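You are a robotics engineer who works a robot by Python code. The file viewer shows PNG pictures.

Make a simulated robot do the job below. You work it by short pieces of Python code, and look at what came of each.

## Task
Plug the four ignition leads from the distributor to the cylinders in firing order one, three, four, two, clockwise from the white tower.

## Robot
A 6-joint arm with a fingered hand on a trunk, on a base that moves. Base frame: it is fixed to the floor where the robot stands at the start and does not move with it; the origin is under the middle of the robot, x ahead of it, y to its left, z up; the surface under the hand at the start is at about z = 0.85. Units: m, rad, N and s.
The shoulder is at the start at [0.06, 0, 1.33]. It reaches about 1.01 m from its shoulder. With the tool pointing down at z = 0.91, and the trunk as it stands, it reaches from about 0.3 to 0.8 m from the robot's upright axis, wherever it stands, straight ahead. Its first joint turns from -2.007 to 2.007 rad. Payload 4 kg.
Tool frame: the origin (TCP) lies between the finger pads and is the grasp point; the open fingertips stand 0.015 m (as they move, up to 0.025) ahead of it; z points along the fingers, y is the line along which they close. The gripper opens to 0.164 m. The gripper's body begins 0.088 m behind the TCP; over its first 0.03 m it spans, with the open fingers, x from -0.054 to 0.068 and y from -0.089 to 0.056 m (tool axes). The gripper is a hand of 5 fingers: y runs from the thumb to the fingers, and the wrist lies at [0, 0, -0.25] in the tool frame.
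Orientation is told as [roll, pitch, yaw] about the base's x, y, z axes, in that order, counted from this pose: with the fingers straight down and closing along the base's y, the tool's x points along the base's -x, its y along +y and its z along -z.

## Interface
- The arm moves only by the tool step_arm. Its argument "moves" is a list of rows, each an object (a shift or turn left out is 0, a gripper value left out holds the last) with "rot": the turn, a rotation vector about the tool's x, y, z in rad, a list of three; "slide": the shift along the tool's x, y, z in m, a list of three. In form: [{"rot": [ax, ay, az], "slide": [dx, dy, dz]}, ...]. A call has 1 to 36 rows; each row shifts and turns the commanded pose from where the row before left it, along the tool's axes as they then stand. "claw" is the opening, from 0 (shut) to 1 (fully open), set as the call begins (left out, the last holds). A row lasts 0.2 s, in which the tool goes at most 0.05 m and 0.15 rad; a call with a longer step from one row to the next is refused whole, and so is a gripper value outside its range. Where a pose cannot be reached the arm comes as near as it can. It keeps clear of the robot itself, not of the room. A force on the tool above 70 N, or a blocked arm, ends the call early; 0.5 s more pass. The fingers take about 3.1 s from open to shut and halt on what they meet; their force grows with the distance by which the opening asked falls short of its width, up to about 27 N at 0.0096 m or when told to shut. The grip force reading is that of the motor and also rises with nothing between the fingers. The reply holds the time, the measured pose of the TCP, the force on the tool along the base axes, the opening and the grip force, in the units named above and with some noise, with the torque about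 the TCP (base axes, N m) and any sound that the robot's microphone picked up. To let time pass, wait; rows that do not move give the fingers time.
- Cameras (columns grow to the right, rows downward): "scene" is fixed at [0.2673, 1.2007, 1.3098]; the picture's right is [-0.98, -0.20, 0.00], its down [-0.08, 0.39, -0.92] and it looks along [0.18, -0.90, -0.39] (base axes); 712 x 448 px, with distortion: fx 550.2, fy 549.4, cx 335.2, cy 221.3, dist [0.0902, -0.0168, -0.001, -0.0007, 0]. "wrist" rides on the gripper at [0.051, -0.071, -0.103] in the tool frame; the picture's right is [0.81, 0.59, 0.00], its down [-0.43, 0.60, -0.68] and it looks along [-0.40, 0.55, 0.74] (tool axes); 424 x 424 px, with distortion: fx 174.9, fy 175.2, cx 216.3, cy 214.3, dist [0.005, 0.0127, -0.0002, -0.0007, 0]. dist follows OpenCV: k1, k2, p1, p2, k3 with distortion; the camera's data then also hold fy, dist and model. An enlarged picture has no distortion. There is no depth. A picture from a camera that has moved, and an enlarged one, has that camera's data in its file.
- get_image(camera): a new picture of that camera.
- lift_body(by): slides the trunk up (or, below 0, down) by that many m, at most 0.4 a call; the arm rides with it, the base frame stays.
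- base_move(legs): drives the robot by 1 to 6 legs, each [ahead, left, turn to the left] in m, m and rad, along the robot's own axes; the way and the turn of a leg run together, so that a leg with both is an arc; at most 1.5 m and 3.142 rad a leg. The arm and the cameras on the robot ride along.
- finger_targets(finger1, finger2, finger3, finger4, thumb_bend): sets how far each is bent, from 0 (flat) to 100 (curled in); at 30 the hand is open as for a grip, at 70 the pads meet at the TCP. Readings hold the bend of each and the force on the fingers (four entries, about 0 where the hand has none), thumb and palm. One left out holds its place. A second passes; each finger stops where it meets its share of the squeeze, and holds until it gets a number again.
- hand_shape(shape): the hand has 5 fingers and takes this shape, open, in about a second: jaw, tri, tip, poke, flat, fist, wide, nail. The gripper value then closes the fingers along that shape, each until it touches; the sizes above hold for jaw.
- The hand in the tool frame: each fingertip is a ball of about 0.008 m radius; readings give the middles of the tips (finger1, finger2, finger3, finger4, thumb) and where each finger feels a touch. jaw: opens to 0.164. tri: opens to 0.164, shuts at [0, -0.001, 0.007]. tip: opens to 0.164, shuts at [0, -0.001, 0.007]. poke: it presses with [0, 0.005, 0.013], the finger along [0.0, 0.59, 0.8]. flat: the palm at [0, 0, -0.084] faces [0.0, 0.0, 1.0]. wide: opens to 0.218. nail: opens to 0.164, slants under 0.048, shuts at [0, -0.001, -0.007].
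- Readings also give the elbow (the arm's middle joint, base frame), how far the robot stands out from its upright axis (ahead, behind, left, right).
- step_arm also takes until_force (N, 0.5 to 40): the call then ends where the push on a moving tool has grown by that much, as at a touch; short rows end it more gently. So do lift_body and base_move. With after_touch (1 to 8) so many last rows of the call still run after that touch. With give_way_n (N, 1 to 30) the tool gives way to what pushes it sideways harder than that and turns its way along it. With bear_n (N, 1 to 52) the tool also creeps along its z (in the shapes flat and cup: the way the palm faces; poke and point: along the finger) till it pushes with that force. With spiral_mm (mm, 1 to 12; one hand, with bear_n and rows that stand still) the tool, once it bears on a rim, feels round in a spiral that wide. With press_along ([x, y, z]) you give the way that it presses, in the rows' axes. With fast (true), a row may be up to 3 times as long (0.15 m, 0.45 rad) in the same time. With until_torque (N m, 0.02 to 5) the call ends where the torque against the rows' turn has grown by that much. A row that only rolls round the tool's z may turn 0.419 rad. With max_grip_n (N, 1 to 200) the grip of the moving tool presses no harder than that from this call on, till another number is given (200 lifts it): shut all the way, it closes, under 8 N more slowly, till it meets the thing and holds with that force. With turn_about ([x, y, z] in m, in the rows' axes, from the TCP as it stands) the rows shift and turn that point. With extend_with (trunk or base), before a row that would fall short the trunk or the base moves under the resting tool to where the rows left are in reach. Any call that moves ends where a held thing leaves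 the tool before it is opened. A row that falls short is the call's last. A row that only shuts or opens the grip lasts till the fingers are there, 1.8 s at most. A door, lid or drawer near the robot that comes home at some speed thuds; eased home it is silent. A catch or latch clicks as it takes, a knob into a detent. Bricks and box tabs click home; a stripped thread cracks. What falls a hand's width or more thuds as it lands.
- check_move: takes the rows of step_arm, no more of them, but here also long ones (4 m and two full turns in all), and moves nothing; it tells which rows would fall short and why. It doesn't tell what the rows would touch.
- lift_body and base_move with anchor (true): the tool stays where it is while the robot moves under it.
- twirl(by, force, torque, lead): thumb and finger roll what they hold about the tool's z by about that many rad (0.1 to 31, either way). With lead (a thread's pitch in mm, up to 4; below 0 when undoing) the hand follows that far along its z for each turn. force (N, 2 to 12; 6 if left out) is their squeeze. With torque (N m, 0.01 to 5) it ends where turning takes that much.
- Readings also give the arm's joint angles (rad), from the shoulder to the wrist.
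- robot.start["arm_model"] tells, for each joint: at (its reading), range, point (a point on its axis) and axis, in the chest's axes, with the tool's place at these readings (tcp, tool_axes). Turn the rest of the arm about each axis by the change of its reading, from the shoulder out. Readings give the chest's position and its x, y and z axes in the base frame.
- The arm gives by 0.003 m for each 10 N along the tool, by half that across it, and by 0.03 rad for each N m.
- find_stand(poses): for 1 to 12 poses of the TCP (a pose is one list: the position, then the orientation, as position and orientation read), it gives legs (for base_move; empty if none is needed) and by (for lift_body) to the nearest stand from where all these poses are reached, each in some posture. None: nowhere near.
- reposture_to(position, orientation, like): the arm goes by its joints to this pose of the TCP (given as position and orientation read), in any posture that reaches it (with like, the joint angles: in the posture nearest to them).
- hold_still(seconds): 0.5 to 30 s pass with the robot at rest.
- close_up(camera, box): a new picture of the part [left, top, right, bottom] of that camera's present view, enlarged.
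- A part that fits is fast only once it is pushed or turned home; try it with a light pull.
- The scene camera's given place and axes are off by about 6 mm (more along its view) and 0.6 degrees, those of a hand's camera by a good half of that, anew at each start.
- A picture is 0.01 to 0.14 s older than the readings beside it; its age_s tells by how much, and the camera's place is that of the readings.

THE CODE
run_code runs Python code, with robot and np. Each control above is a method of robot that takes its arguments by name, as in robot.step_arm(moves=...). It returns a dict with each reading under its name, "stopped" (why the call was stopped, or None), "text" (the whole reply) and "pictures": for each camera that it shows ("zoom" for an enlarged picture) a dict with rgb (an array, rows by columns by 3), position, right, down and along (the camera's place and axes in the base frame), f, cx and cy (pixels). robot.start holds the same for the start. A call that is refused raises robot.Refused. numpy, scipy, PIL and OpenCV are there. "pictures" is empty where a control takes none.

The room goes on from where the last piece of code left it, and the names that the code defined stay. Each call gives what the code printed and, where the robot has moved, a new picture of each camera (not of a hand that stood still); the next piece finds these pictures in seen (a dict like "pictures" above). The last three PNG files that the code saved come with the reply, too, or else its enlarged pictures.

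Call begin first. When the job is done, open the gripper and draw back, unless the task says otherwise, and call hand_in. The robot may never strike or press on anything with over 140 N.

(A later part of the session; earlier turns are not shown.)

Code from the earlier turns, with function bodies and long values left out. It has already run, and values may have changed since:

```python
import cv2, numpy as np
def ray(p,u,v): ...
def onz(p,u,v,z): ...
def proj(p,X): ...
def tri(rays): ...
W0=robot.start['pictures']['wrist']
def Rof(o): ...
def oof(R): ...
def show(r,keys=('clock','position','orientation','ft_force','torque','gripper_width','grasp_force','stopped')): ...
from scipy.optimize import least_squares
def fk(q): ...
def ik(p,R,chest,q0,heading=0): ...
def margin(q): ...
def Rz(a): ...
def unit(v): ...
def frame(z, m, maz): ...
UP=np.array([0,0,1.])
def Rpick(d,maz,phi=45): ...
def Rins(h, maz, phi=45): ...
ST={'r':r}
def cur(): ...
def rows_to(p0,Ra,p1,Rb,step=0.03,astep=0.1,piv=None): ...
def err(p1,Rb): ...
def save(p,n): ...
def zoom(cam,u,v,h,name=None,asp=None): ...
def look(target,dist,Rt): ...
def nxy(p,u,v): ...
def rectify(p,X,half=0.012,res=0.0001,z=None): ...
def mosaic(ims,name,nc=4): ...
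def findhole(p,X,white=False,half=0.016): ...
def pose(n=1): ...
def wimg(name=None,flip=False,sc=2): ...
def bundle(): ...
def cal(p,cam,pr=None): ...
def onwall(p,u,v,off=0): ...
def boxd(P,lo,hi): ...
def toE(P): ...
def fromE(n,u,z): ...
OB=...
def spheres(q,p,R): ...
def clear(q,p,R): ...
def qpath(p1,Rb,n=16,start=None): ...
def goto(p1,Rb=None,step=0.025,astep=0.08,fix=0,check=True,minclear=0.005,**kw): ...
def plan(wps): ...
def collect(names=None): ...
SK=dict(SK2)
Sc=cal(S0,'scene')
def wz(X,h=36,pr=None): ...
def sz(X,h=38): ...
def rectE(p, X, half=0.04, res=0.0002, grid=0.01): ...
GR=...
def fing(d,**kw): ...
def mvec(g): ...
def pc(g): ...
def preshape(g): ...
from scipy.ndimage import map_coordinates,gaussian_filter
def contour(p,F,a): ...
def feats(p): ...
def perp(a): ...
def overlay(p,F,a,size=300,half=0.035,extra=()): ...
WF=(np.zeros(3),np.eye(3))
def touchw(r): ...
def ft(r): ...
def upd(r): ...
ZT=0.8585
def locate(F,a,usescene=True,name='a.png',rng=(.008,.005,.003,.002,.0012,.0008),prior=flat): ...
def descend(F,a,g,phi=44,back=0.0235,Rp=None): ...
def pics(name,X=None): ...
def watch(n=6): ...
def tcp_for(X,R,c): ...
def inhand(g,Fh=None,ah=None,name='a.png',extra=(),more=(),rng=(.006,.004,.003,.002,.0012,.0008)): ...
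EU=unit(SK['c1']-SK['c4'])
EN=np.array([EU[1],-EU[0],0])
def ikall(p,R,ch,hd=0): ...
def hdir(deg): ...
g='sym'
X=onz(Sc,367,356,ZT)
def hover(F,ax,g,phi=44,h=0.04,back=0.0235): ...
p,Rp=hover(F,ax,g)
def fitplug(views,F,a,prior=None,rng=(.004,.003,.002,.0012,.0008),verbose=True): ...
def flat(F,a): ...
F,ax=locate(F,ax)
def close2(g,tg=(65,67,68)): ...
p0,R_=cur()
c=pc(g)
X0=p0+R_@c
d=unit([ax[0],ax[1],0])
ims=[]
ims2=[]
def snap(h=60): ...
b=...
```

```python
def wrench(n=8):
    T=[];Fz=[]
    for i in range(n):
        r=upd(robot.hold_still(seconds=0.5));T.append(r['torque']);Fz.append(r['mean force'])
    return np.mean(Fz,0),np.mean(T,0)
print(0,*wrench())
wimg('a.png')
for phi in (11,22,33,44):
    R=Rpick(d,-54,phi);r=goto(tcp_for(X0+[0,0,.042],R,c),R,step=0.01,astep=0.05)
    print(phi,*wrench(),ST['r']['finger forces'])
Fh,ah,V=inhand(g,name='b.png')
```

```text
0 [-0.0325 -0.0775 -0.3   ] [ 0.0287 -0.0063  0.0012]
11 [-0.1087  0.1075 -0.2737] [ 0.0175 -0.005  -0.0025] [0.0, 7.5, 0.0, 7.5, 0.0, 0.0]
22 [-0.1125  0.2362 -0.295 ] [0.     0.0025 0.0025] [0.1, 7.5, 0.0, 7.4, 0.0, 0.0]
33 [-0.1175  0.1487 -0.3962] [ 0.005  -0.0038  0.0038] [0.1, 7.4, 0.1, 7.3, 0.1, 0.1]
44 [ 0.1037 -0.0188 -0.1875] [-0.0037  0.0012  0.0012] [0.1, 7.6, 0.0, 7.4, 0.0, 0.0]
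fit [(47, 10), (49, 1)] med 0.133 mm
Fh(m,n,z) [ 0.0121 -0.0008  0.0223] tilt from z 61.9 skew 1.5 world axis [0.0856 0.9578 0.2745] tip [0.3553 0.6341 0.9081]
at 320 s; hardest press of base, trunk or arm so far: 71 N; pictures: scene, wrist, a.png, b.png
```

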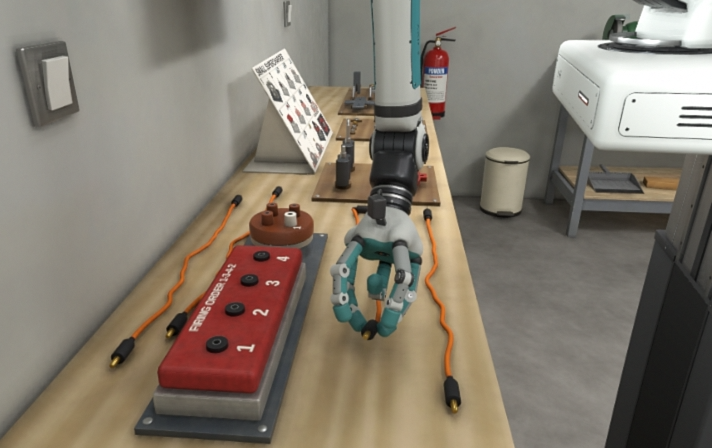

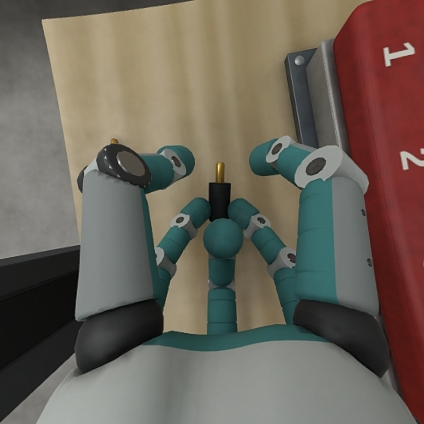

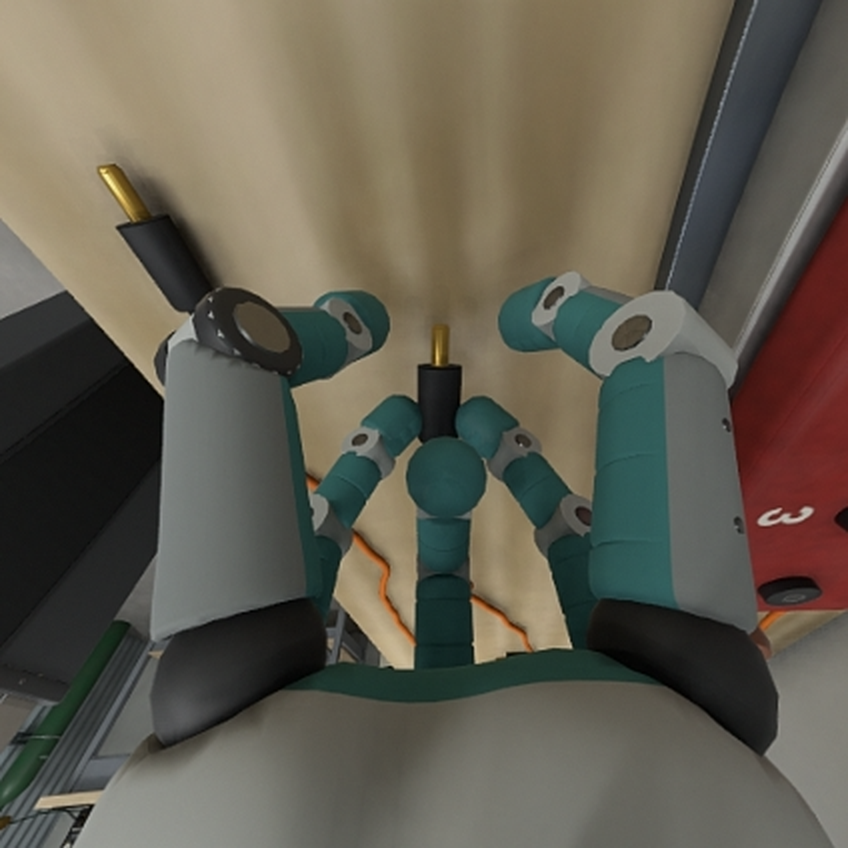

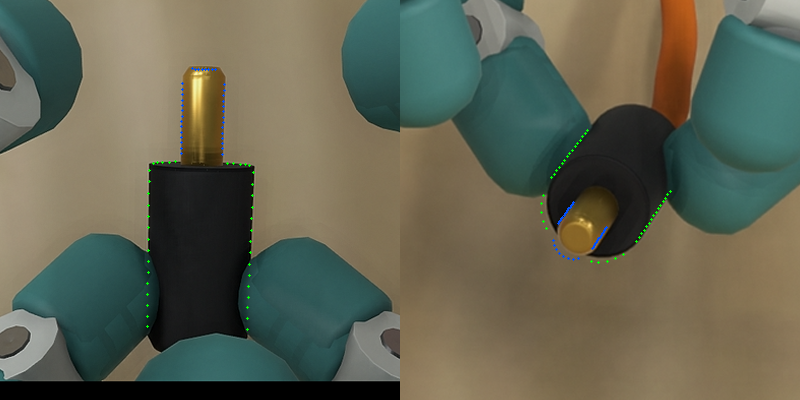

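```python
p0,R_=cur()
r=goto(p0+EU*0.08+[0,0,-0.01],R_,step=0.012);print(r['finger forces'])
pr=pose(2);W=cal(wimg('a.png'),'wrist',pr)
c_=sz(np.array([.41,.18,.86]),50);save(c_,'b.png')
```

```text
[0.0, 7.5, 0.0, 7.4, 0.1, 0.0]
at 323 s; hardest press of base, trunk or arm so far: 71 N; pictures: scene, wrist, a.png, b.png
```

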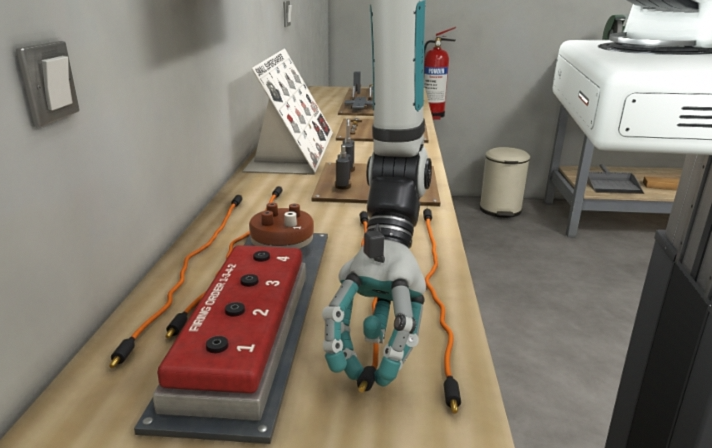

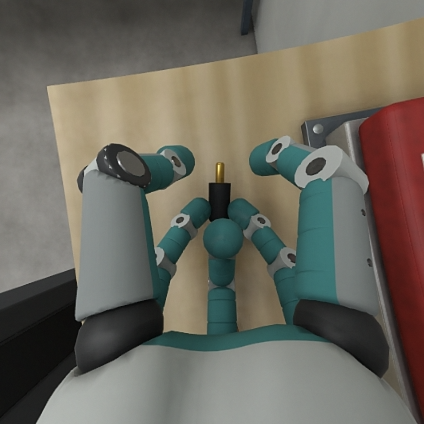

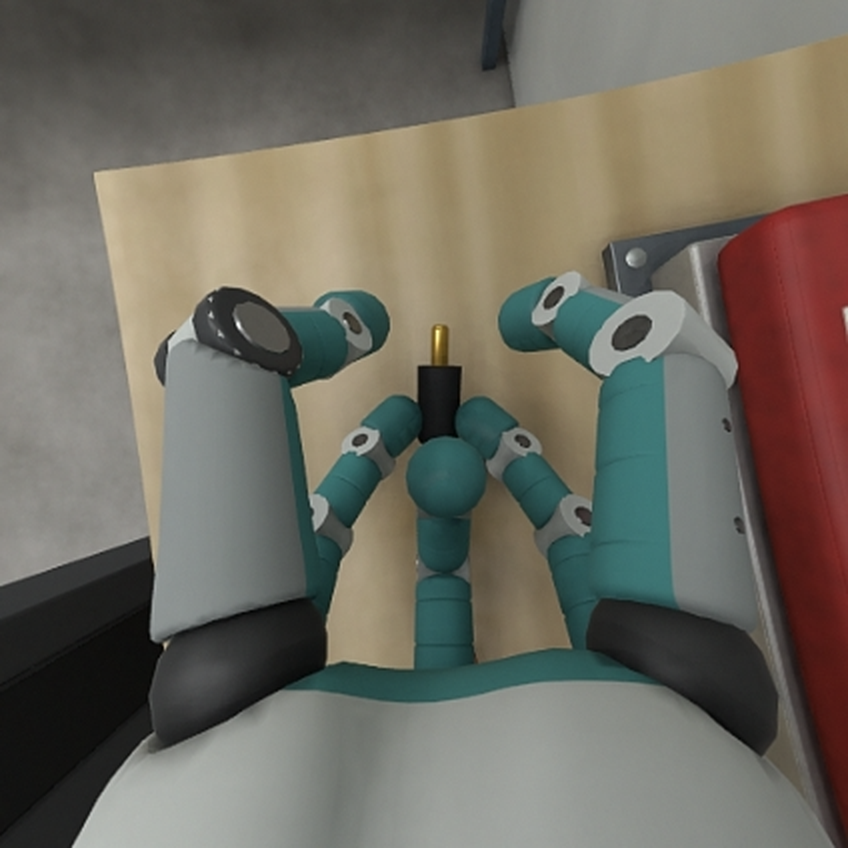

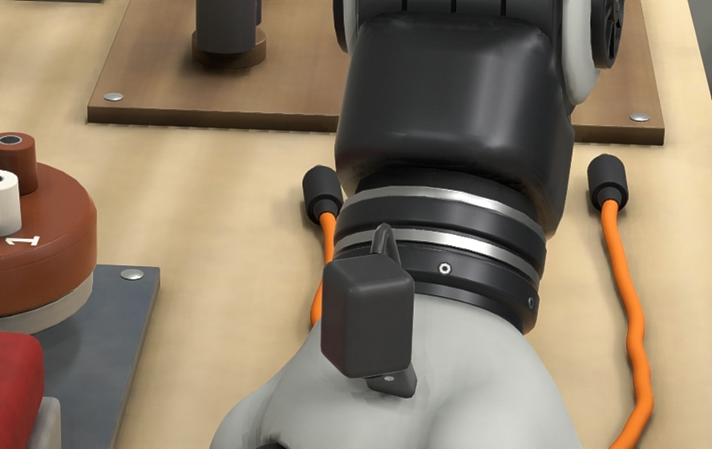

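```python
print(toE(onz(W,97/2,172/2,.85)),toE(onz(W,840/2,38/2,.85)),toE(onz(W,150/2,538/2,.85)))
UE=float(toE(onz(W,450/2,116/2,.85))[0,1]);print(UE)
Rp=Rpick(EU,-54,44);X=fromE(0.43,UE+0.105,0.875)
plan([(tcp_for(X,Rp,c),Rp)])
for N_ in(.3,.43,.62,.71):
    R=Rpick(EU,270,38);print(N_,ikall(fromE(N_,UE+.105,.83),R,np.array(ST['r']['chest position']))[:1])
```

```text
[[0.2501 0.8007 0.85  ]] [[0.6415 0.8003 0.85  ]] [[0.2484 0.6046 0.85  ]]
0.8030580871956058
[0.3413 0.9441 0.8839] [-0.8733  1.175   0.      1.6129  1.9557  0.5701 -0.1463] {'margin': 0.39, 'err': 0.0, 'jump': 0.05, 'wmin': 0.57, 'clear': (0.061, 'palm-engine')}
0.3 [array([-1.0987,  1.2053,  0.    ,  1.7673,  2.4219,  0.5274,  0.1828])]
0.43 [array([-0.8908,  1.2882,  0.    ,  1.4863,  1.8563,  0.4665,  0.5956])]
0.62 [array([-0.6893,  1.6424,  0.    ,  0.6522,  0.9526,  0.6771,  1.4478])]
0.71 []
at 323 s; hardest press of base, trunk or arm so far: 71 N; pictures: none, as the robot has not moved
```

```python
r=goto(tcp_for(fromE(0.43,UE+0.105,0.88),Rp,c),Rp,step=0.015);print(r['finger forces'])
Rp2=Rpick(EU,-54,22)
r=goto(tcp_for(fromE(0.43,UE+0.105,0.845),Rp2,c),Rp2,step=0.005,astep=0.05,until_force=3);print(r['finger forces'],*wrench(4))
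wimg('a.png')
r=fing({1:56,3:56});ft(r)
wimg('b.png');
```

```text
[0.0, 7.6, 0.0, 7.4, 0.0, 0.0]
[0.1, 7.5, 0.0, 7.4, 0.0, 0.1] [-0.0475  0.08    0.0675] [0.0125 0.005  0.01  ]
fingers F 0.1 bend [52.0, 57.0, 100.0, 56.0, 52.0] ff [0.0, 0.1, 0.1, 0.0, 0.0, 0.1] tips [[43.1, -14.3, 7.3], [21.2, 28.5, 5.9], [12.8, -17.4, -45.7], [-34.1, -11.2, 7.0], [0.6, -45.9, 7.0]]
at 333 s; hardest press of base, trunk or arm so far: 71 N; pictures: scene, wrist, a.png, b.png
```

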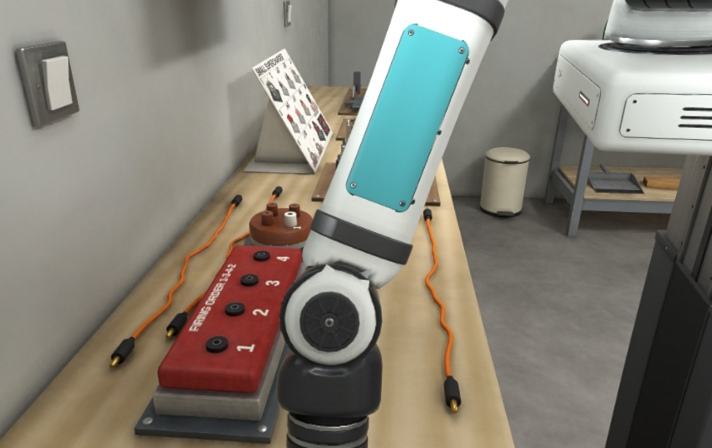

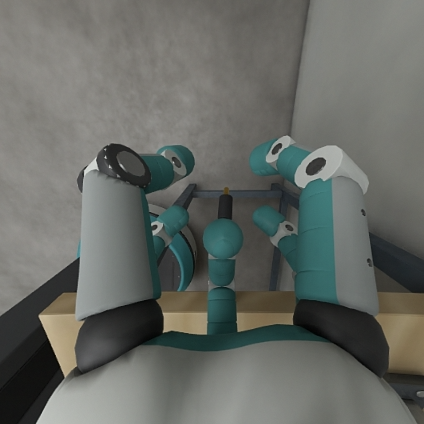

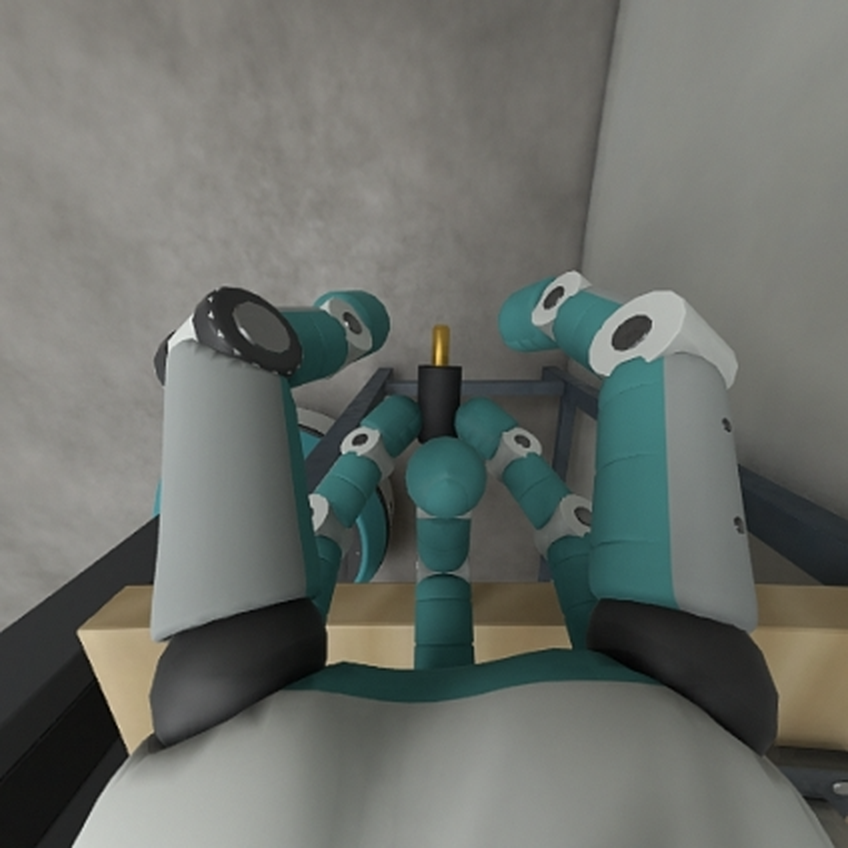

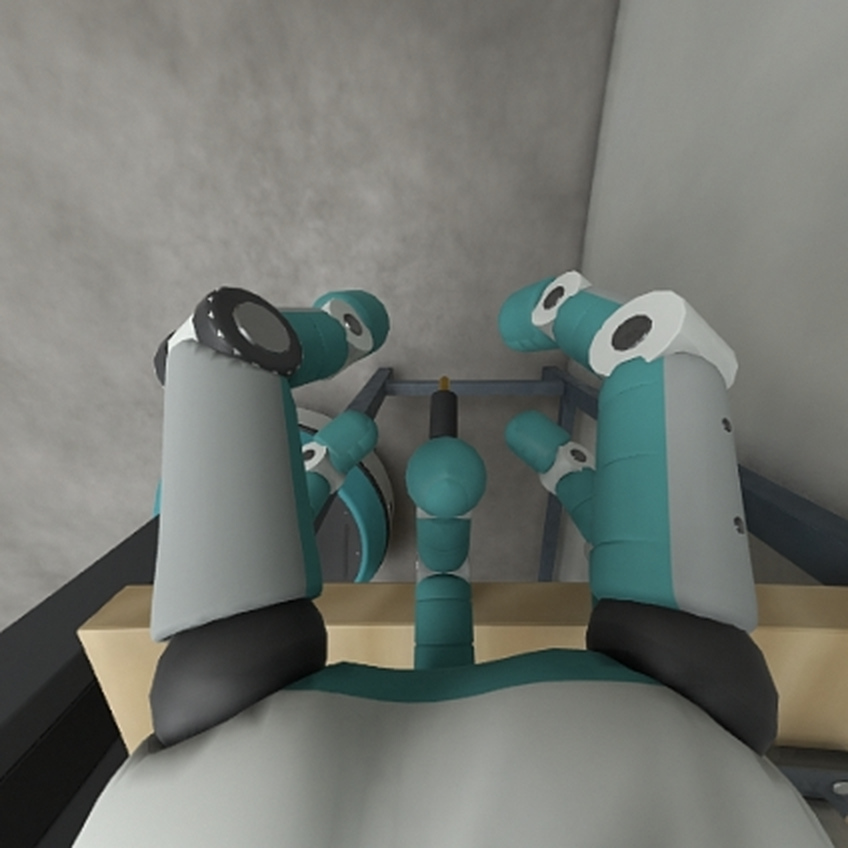

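```python
p0,R_=cur()
goto(p0+[0,0,0.08],R_)
r=upd(robot.hand_shape(shape='jaw'));r=upd(robot.step_arm(moves=[{'slide':[0,0,0]}]*6,claw=0.7));ft(r)
pr=pose(2);Va=cal(wimg('a.png'),'wrist',pr)
R1=Rpick(EU*0.5-EN,-54,0);p=look(fromE(.43,.87,.8),0.29,R1);print(p,toE(p))
if plan([(p,R1)]):
    goto(p,R1);pr=pose(2);Vb=cal(wimg('b.png'),'wrist',pr)
```

```text
jaw F 0.0 bend [42.0, 42.0, 42.0, 42.0, 42.0] ff [0.0, 0.0, 0.0, 0.0, 0.0, 0.0] tips [[63.0, -19.6, 7.4], [38.4, 52.9, 7.2], [-39.3, 52.8, 6.3], [-61.7, -20.6, 7.4], [0.5, -65.2, 7.0]]
[0.2438 0.9468 0.9108] [[0.3333 0.9191 0.9108]]
[0.2438 0.9468 0.9108] [-1.2058  1.0959  0.      1.3895  0.0014  0.657   0.9343] {'margin': 0.75, 'err': 0.0, 'jump': 0.07, 'wmin': 0.39, 'clear': (0.122, 'palm-table')}
at 344 s; hardest press of base, trunk or arm so far: 71 N; pictures: scene, wrist, a.png, b.png
```

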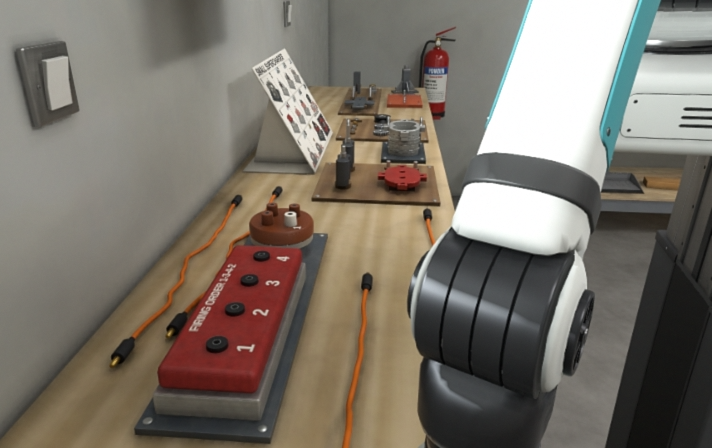

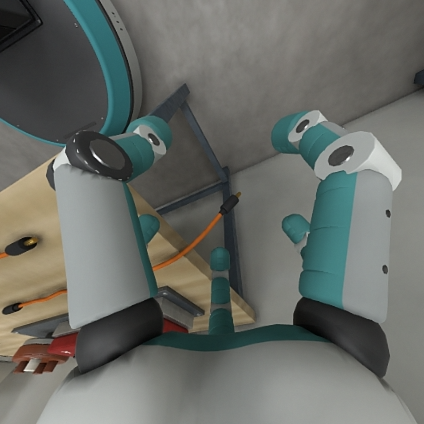

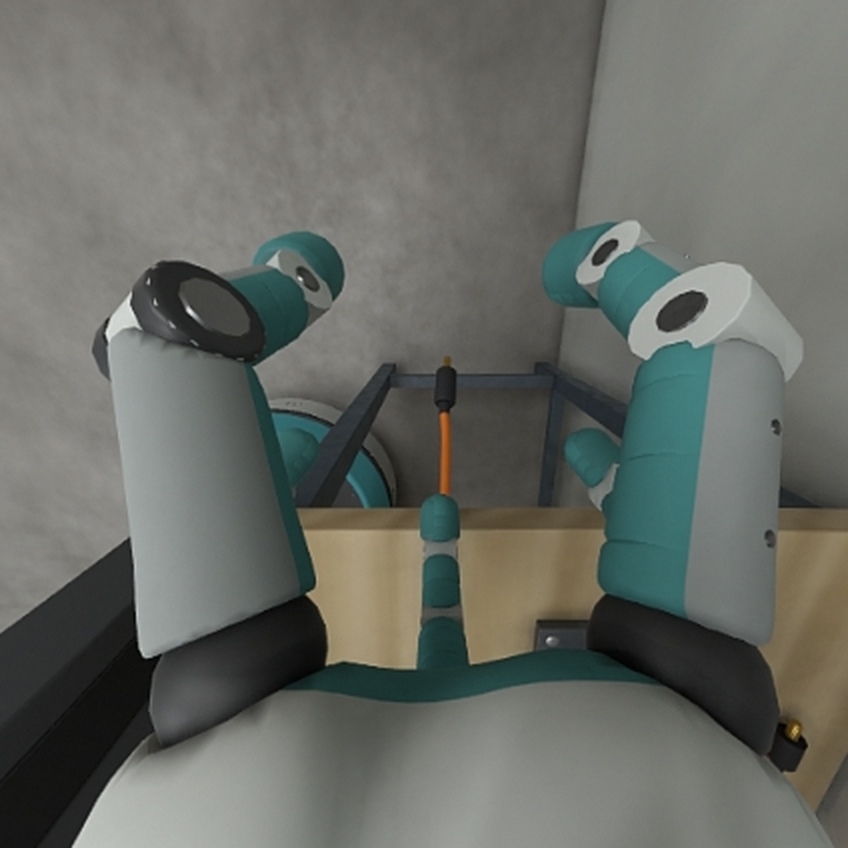

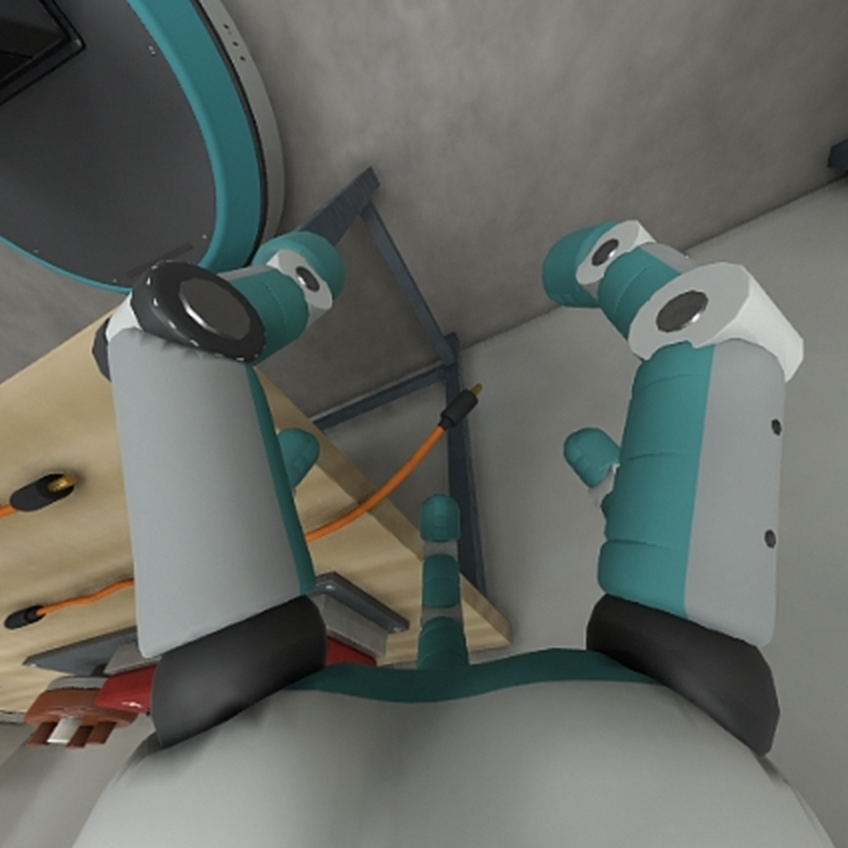

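```python
tip,e1=tri([ray(Va,448/2,357/2),ray(Vb,480.5/2,386/2)]);bo,e2=tri([ray(Va,444/2,411/2),ray(Vb,441/2,425/2)])
print(toE(tip),e1,toE(bo),e2,np.linalg.norm(tip-bo),np.degrees(np.arcsin(unit(tip-bo)[2])))
ax=unit(tip-bo);F=tip-0.0155*ax
zb=wz(F,36,pr);mosaic([overlay(zb,F,ax,400)],'a.png',1)
for u,v in[(420,450),(385,490),(345,520),(310,537)]:
    o,dv=ray(Vb,u/2,v/2);t=(0.435-o@EN)/(dv@EN);print(toE(o+t*dv))
```

```text
[[0.4378 0.9102 0.7498]] [0.00029202064398918147, 0.0002920206439890806] [[0.4335 0.8718 0.7879]] [0.0005095472270667941, 0.0005095472270666653] 0.054272377353189606 -44.53477040676637
[[0.435  0.8506 0.8074]]
[[0.435  0.8199 0.8384]]
[[0.435  0.7847 0.8556]]
[[0.435  0.7515 0.8616]]
at 344 s; hardest press of base, trunk or arm so far: 71 N; pictures: a.png
```

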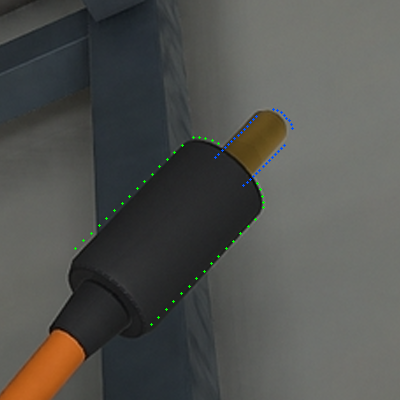

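```python
OB['table']=(np.array([.248,-2,.81]),np.array([.9,.802,.85]))
CC=np.array([0,0.0008,0.007])
def Rchuck(a,alpha):
    a=unit(a);u=unit(UP-a*a[2]);al=np.radians(alpha)
    z=a*np.cos(al)-u*np.sin(al);return frame(z,u,270)
def ahc(alpha): al=np.radians(alpha);return np.array([0,-np.sin(al),np.cos(al)])
Rg=Rchuck(ax,35);Pg=F-0.019*ax;pg=Pg-Rg@CC
print(Rg@ahc(35),ax)
r=upd(robot.step_arm(moves=[{'slide':[0,0,0]}]*6,claw=0.36));ft(r)
wps=[(pg-Rg[:,2]*0.14,Rg),(pg-Rg[:,2]*0.04,Rg),(pg,Rg)]
if plan(wps):
    goto(*wps[0]);goto(*wps[1],fix=1);pr=pose(3);zc=wz(F,40,pr)
    mosaic([overlay(zc,F,ax,400)],'a.png',1)
```

```text
[ 0.0111  0.7127 -0.7013] [ 0.0111  0.7127 -0.7013]
jaw F 0.0 bend [56.0, 56.0, 56.0, 56.0, 56.0] ff [0.0, 0.1, 0.0, 0.0, 0.1, 0.1] tips [[34.7, -11.9, 5.7], [22.0, 29.9, 5.9], [-22.1, 30.1, 5.9], [-35.6, -11.7, 6.5], [0.1, -37.1, 6.9]]
[0.3479 0.8974 0.9187] [-0.9744  1.0194  0.      1.5491  0.2449  0.4332  2.3356] {'margin': 0.67, 'err': 0.0, 'jump': 0.1, 'wmin': 0.43, 'clear': (0.131, 'palm-engine')}
[0.3482 0.9156 0.8204] [-0.9917  1.2815  0.      1.328   0.2631  0.3913  2.3319] {'margin': 0.67, 'err': 0.0, 'jump': 0.02, 'wmin': 0.39, 'clear': (0.046, 'palm-table')}
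[0.3483 0.9228 0.781 ] [-0.9984  1.3956  0.      1.2105  0.2587  0.3938  2.3428] {'margin': 0.66, 'err': 0.0, 'jump': 0.01, 'wmin': 0.39, 'clear': (0.023, 'palm-table')}
at 356 s; hardest press of base, trunk or arm so far: 71 N; pictures: scene, wrist, a.png
```

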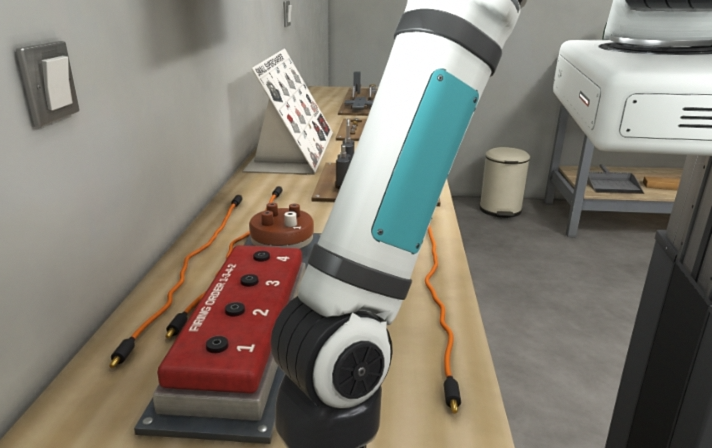

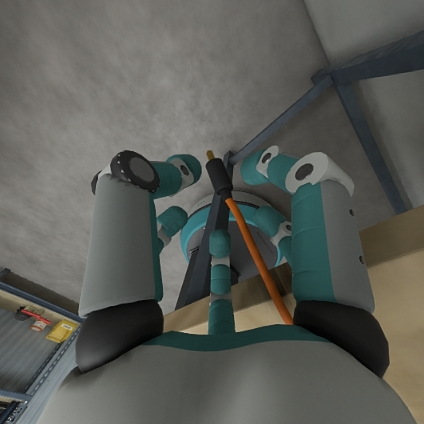

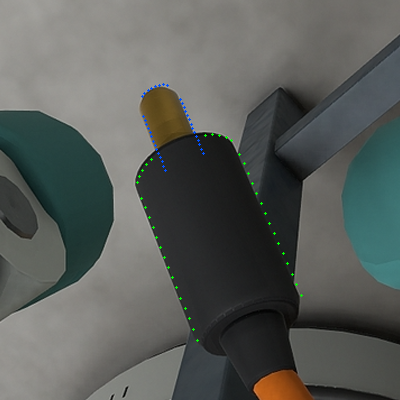

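```python
r=goto(pg,Rg,step=0.006,until_force=3);print(err(pg,Rg),r['finger forces'])
pr=pose(2);zc=wz(F,40,pr);ims=[overlay(zc,F,ax,400)]
STILL=[{'slide':[0,0,0]}]
r=upd(robot.step_arm(moves=STILL*6,claw=0.17));ft(r)
r=upd(robot.step_arm(moves=STILL*10,claw=0.0));ft(r);print(r.get('touch'),r['gripper_width'])
r=upd(robot.hold_still(seconds=2));ft(r);print(r.get('touch'),r['gripper_width'])
pr=pose(2);zc=wz(F,40,pr);ims+=[overlay(zc,F,ax,400)];mosaic(ims,'a.png',2)
```

```text
(array([ 0.0007,  0.0001, -0.0003]), array([ 0.0013, -0.005 , -0.004 ])) [0.0, 0.0, 0.1, 0.0, 0.0, 0.1]
jaw F 0.0 bend [63.0, 63.0, 63.0, 63.0, 63.0] ff [0.0, 0.1, 0.0, 0.0, 0.0, 0.0] tips [[20.7, -7.1, 6.7], [12.7, 18.1, 6.8], [-13.1, 17.8, 6.2], [-20.4, -6.8, 6.0], [-0.2, -21.9, 6.6]]
jaw F 18.7 bend [67.0, 67.0, 67.0, 68.0, 67.0] ff [16.9, 17.8, 16.9, 16.2, 17.8, 0.0] tips [[13.6, -3.5, 6.5], [8.9, 11.0, 5.8], [-9.5, 11.3, 5.0], [-13.4, -4.0, 5.5], [0.1, -13.4, 5.7]]
[[0.0084, -0.0035, 0.0067], [0.0051, 0.0077, 0.0044], [-0.0057, 0.0076, 0.005], [-0.0095, -0.002, 0.0058], [-0.0008, -0.0089, 0.0079]] 0.0132
jaw F 19.2 bend [68.0, 67.0, 67.0, 68.0, 67.0] ff [17.1, 18.0, 16.9, 16.3, 18.3, 0.0] tips [[13.6, -3.5, 6.5], [8.9, 11.0, 5.8], [-9.5, 11.3, 5.0], [-12.5, -5.0, 5.6], [0.1, -13.4, 5.7]]
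[[0.0077, -0.0041, 0.0069], [0.0053, 0.0083, 0.0051], [-0.0057, 0.0084, 0.0052], [-0.0087, -0.0028, 0.0061], [-0.0004, -0.0085, 0.0076]] 0.0132
at 367 s; hardest press of base, trunk or arm so far: 71 N; pictures: scene, wrist, a.png
```

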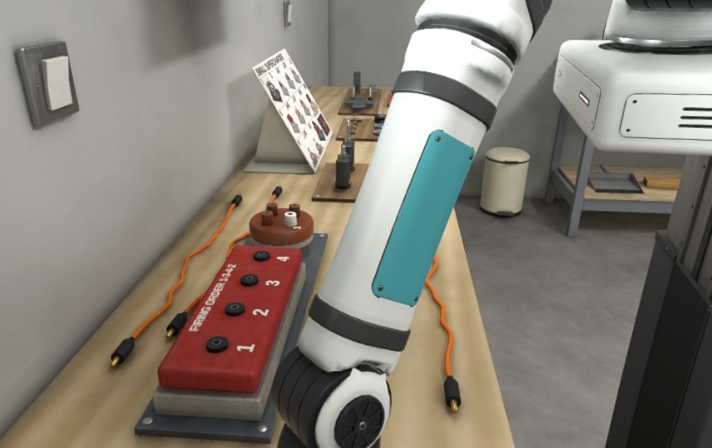

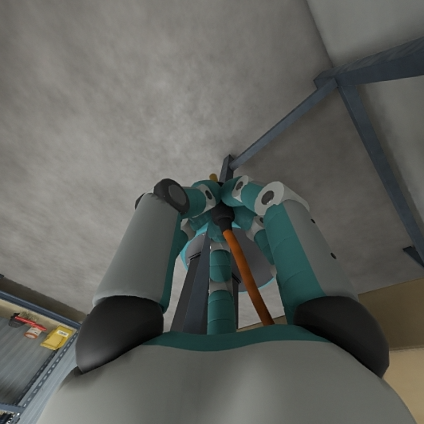

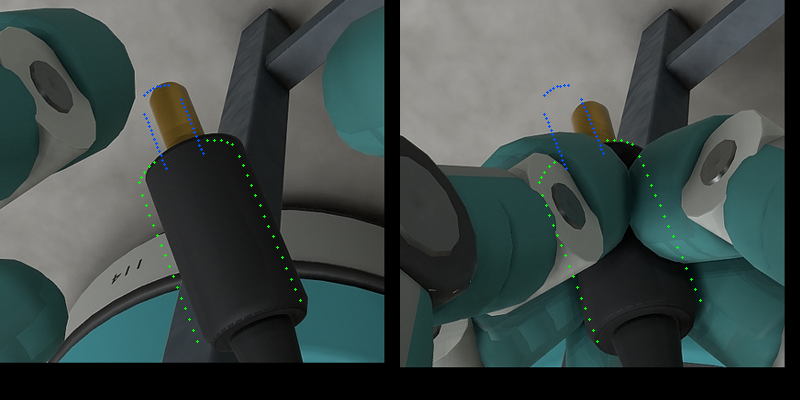

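```python
def gos(wps,**kw):
    if not plan(wps): raise RuntimeError('plan bad')
    for p,R in wps:
        r=goto(p,R,**kw)
        if r['stopped']: raise RuntimeError('stopped')
    return r
def Rdown(h,ah):
    # plug axis ah (tool) straight down, thumb side toward h
    h=unit([h[0],h[1],0]);ah=unit(ah);t=unit(np.array([0,-1.,0])-ah*(ah@[0,-1.,0]))
    A=np.stack([ah,t,np.cross(ah,t)],1);B=np.stack([-UP,h,np.cross(-UP,h)],1);return B@A.T
p0,R_=cur();ah=ahc(22);Fh=CC+0.019*ah
Rd=Rdown(EU,ah)
wps=[(p0+[0,0,.12],R_),(fromE(.44,.80,1.0),R_),(fromE(.44,.66,1.01),Rd)]
r=gos(wps,step=0.015,astep=0.05);ft(r);print(*wrench(4))
pr=pose(3);X=pr[0]+pr[1]@Fh;a=wz(X,45,pr);b=sz(X,38)
mosaic([overlay(a,X,pr[1]@ah,400),overlay(b,X,pr[1]@ah,400)],'a.png',2)
```

```text
[0.349  0.9228 0.9006] [-1.0024  1.0951  0.      1.4442  0.2151  0.4533  2.3959] {'margin': 0.61, 'err': 0.0, 'jump': 0.02, 'wmin': 0.39, 'clear': (0.027, 'palm-table')}
[0.3615 0.8384 1.    ] [-0.8957  0.7644  0.      1.7798  0.2483  0.4623  2.2607] {'margin': 0.62, 'err': 0.0, 'jump': 0.03, 'wmin': 0.44, 'clear': (0.125, 'palm-table')}
[0.3749 0.6991 1.01  ] [-0.8857  0.78    0.      1.7631 -0.3445  0.906   2.6062] {'margin': 0.4, 'err': 0.0, 'jump': 0.06, 'wmin': 0.49, 'clear': (0.149, 'cam-engine')}
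jaw F 18.5 bend [68.0, 67.0, 67.0, 68.0, 66.0] ff [16.8, 18.6, 16.7, 16.8, 17.7, 0.1] tips [[12.5, -3.6, 6.2], [7.1, 11.0, 5.4], [-9.1, 10.9, 5.7], [-13.1, -4.0, 5.6], [0.3, -13.0, 5.0]]
[ 0.145   0.0075 -0.21  ] [ 0.02   -0.0225  0.    ]
at 379 s; hardest press of base, trunk or arm so far: 71 N; pictures: scene, wrist, a.png
```

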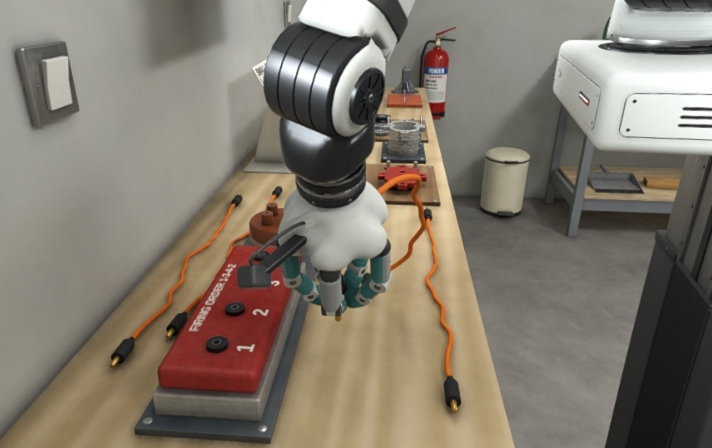

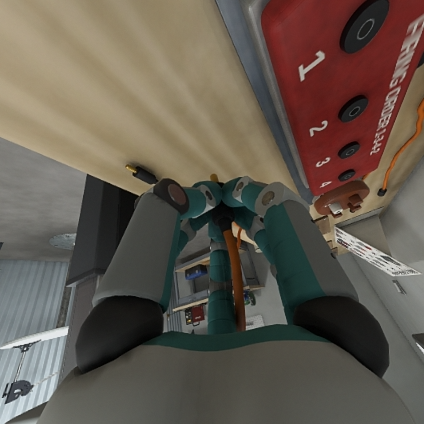

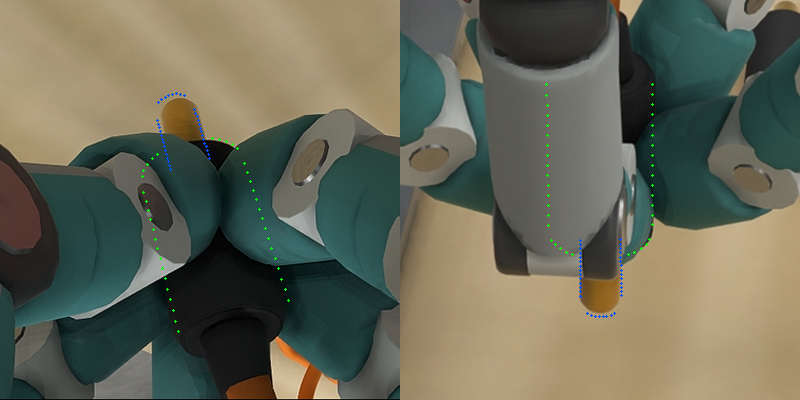

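```python
LP=0.0152
def contour(p,F,a):
    v=unit(F-p['position']);w=unit(np.cross(a,v));t=np.cross(w,a)
    if t@v<0: t=-t
    L=[]
    for s in np.linspace(-.029,-.001,15):
        for k in(1,-1): L.append((s,k*.009*w,k*w,0))
    for s in np.linspace(.002,.013,14):
        for k in(1,-1): L.append((s,k*.0034*w,k*w,1))
    sg=1 if a@v<0 else -1
    for th in np.radians([-70,-60,-50,-40,-32,32,40,50,60,70]):
        e=np.cos(th)*t*sg+np.sin(th)*w;tan=np.cross(a,e);n=unit(np.cross(tan,v));n=n if n@(a+e)>0 else -n
        L.append((0,.009*e,n,0))
    for th in np.radians([-50,-35,-20,-7,7,20,35,50]):
        e=np.cos(th)*t*sg+np.sin(th)*w;tan=np.cross(a,e);n=unit(np.cross(tan,v));n=n if n@(a+e)>0 else -n
        L.append((LP-.001,.0023*e+.001*n,n,1))
    return L
def chuckprior(F,a):
    X=F+a*(0.0065-F[2])/a[2];return [X[0]/0.0007,(X[1]-0.0005)/0.0007]
def shiftcam(p,Xseen,Xtrue):
    q=dict(p);o,dv=p['position'],unit(Xseen-p['position']);e=Xtrue-Xseen;q['position']=o+e-dv*(e@dv);return q
def servo(n,Fh,ah,prior=chuckprior,name='a.png',rng=(.002,.0015,.001,.0008),cams=('w','s')):
    pr=pose(3);X=pr[0]+pr[1]@Fh;V=[];mid=0.5*(X+SK[n])
    for cn in cams:
        p=wz(mid,45,pr) if cn=='w' else sz(mid,38)
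        Xc,sc,r0,im=findhole(p,SK[n],n=='T1',0.0095);print(cn,'hole',round(sc,2),(Xc-SK[n])*1000)
        if sc>0.6: p=shiftcam(p,Xc,SK[n])
        V.append((p,pr))
    Fh,ah=fitplug(V,Fh,ah,prior=prior,rng=rng)
    tip=pr[0]+pr[1]@(Fh+LP*ah);aw=pr[1]@ah
    print('Fh',Fh,'ah',ah,'tip-hole mm',(tip-SK[n])*1000,'axis',aw)
    mosaic([overlay(v[0],pr[0]+pr[1]@Fh,aw,450,0.04,extra=[SK[n]]) for v in V],name,len(V))
    return Fh,ah,tip-SK[n]
def over(n,Fh,ah,h,dz):
    R=Rdown(h,ah);return SK[n]+[0,0,dz]-R@(Fh+LP*ah),R
Fh,ah=fitplug([(a,pr),(b,pr)],Fh,ah,prior=chuckprior,rng=(.002,.0015,.001,.0008));print(Fh,ah)
h=0.5*EN+0.87*EU
gos([over('c4',Fh,ah,h,0.06),over('c4',Fh,ah,h,0.012)],step=0.012,astep=0.05)
Fh,ah,e=servo('c4',Fh,ah)
```

```text
fit [(11, 10), (5, 8)] med 0.097 mm
[-0.0003 -0.0065  0.0246] [ 0.0447 -0.385   0.9218]
[0.5432 0.4779 1.0267] [-0.3157  0.8737  0.      1.5205 -0.293   1.0748  2.4947] {'margin': 0.34, 'err': 0.0, 'jump': 0.04, 'wmin': 0.92, 'clear': (0.055, 'arm-switch')}
[0.5432 0.4779 0.9787] [-0.3157  0.9702  0.      1.487  -0.3037  1.0144  2.5162] {'margin': 0.34, 'err': 0.0, 'jump': 0.01, 'wmin': 1.01, 'clear': (0.055, 'arm-switch')}
w hole 0.9 [-1.  -0.3  0. ]
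s hole 0.95 [-0.1  0.2  0. ]
fit [(4, 8), (3, 9)] med 0.117 mm
Fh [ 0.0001 -0.0069  0.0245] ah [ 0.024  -0.381   0.9243] tip-hole mm [ 1.2051  0.1844 12.8914] axis [-0.0201  0.0066 -0.9998]
at 387 s; hardest press of base, trunk or arm so far: 71 N; pictures: scene, wrist, a.png
```

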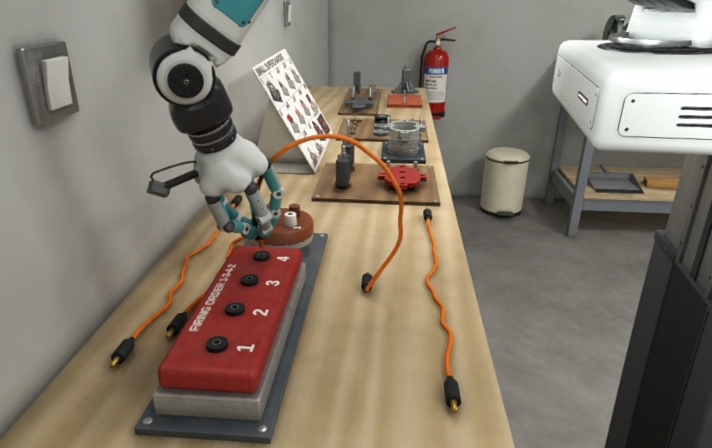

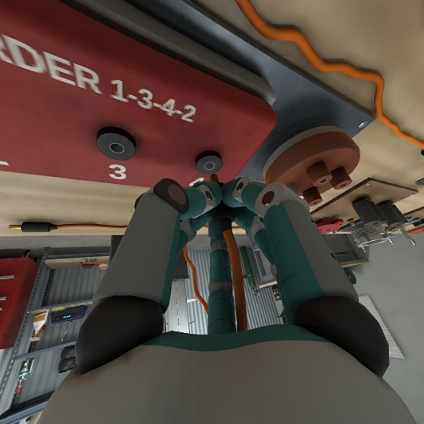

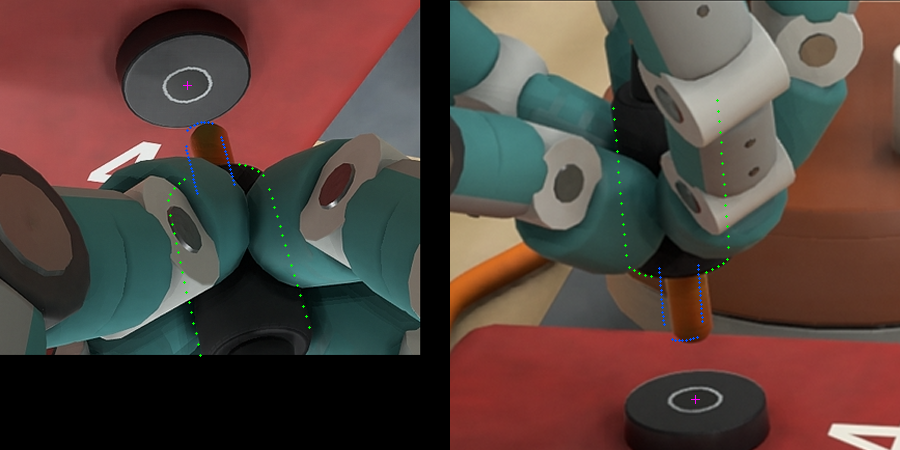

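```python
def nudge(Fh,ah,shifts,mmpp):
    # shifts: {'w':(du,dv),'s':(du,dv)} of the real tip from the drawn one, in overlay pixels
    pr=cur();W=cal(W0,'wrist',pr);A=[];b=[];tip=pr[0]+pr[1]@(Fh+LP*ah)
    for k,(du,dv) in shifts.items():
        p=W if k=='w' else Sc;v=unit(tip-p['position'])
        A+=[unit(p['right']-v*(v@p['right'])),unit(p['down']-v*(v@p['down']))];b+=[du*mmpp/1000,dv*mmpp/1000]
    dX=np.linalg.lstsq(np.array(A),np.array(b),rcond=None)[0];print('dX',dX*1000)
    th=Fh+LP*ah+pr[1].T@dX;C=Fh+ah*(0.0065-Fh[2])/ah[2];a2=unit(th-C);return th-LP*a2,a2
Fh,ah=nudge(Fh,ah,{'w':(6,-1),'s':(6.5,2)},0.178);print(Fh,ah)
def tipnow(Fh,ah):
    p,R=cur();return p+R@(Fh+LP*ah)
def push(n,Fh,ah,dz,force,step=0.001):
    p,R=cur();k=max(1,int(round(abs(dz)/step)))
    r=upd(robot.step_arm(moves=[{'slide':(R.T@[0,0,dz/k]).tolist()}]*k,until_force=force))
    r=upd(robot.hold_still(seconds=0.5))
    print('tip-hole mm',((tipnow(Fh,ah)-SK[n])*1000).round(1),'F',r['mean force'],'ff',r['finger forces']);return r
p,R=over('c4',Fh,ah,h,0.003);goto(p,R,step=0.004,fix=1);pose(1);print((tipnow(Fh,ah)-SK['c4'])*1000)
push('c4',Fh,ah,-0.008,4)
def look2(n,Fh,ah,name='a.png'):
    pr=cur();X=pr[0]+pr[1]@Fh;V=[wz(SK[n]+[0,0,.008],45,pr),sz(SK[n]+[0,0,.008],38)]
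    mosaic([overlay(v,X,pr[1]@ah,450,0.04) for v in V],name,2)
look2('c4',Fh,ah)
```

```text
dX [-0.5438 -1.8059 -1.1982]
[ 0.0004 -0.0064  0.026 ] [ 0.0325 -0.3325  0.9425]
[ 1.3247 -0.1987  2.4786]
tip-hole mm [ 0.3  0.2 -5. ] F [0.88, 0.44, 0.93] ff [17.2, 18.7, 16.7, 17.4, 18.4, 0.0]
at 393 s; hardest press of base, trunk or arm so far: 71 N; pictures: scene, wrist, a.png
```

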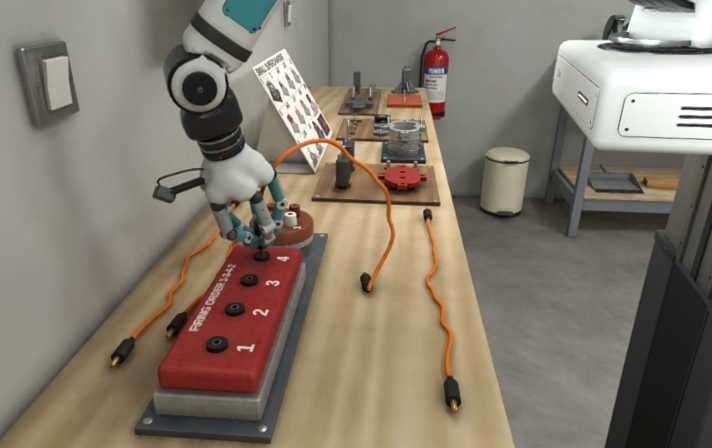

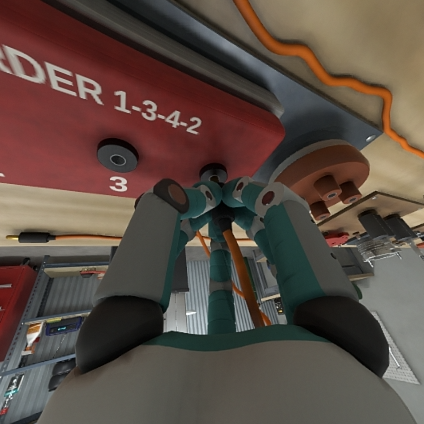

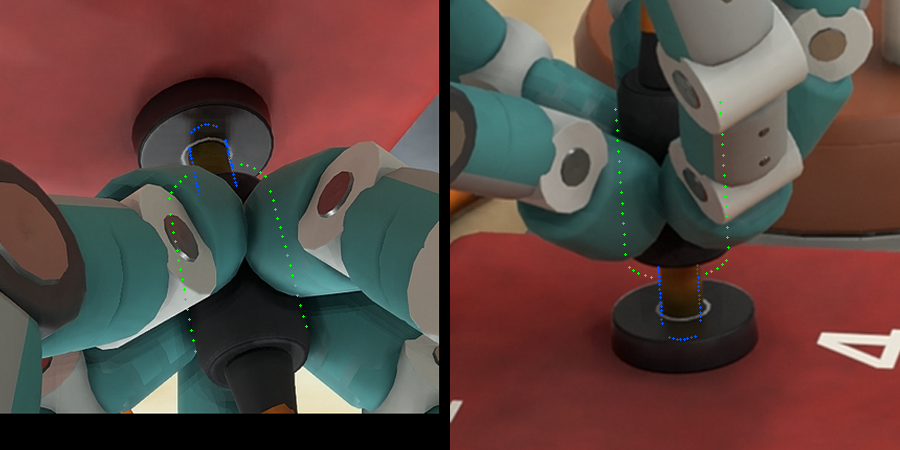

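```python
for i in range(9):
    r=push('c4',Fh,ah,-0.002,12)
    if r['mean force'][2]>18: break
look2('c4',Fh,ah)
```

```text
tip-hole mm [ 1.4 -0.6 -6.2] F [0.37, 1.12, 2.17] ff [24.1, 24.5, 23.4, 23.9, 25.2, 0.0]
tip-hole mm [ 0.8  0.4 -7. ] F [0.4, 1.01, 4.13] ff [24.2, 24.7, 23.8, 24.4, 25.2, 0.0]
tip-hole mm [-0.3  0.7 -6.9] F [0.43, 1.28, 3.02] ff [24.1, 24.7, 23.8, 24.3, 25.2, 0.0]
tip-hole mm [ -0.6  -0.5 -10.8] F [1.81, 1.22, 2.72] ff [24.5, 24.7, 23.7, 24.1, 25.7, 0.0]
tip-hole mm [ -0.1   0.6 -12.4] F [1.52, 0.92, 6.23] ff [24.6, 25.0, 23.9, 24.2, 25.8, 0.0]
tip-hole mm [  0.7  -0.1 -12.5] F [1.32, 0.62, 9.06] ff [24.8, 25.5, 24.6, 24.8, 25.5, 0.0]
tip-hole mm [  0.3   0.8 -13.7] F [0.31, 0.74, 11.75] ff [25.3, 26.4, 25.6, 24.9, 26.0, 0.0]
tip-hole mm [  1.    1.2 -16.9] F [-0.12, 0.03, 10.57] ff [25.2, 26.5, 25.7, 24.7, 25.8, 0.0]
>> heard: snap
tip-hole mm [  0.6   0.6 -17. ] F [-0.18, -0.14, 10.41] ff [25.3, 26.6, 25.8, 24.7, 26.0, 0.1]
at 405 s; hardest press of base, trunk or arm so far: 71 N; pictures: scene, wrist, a.png
```

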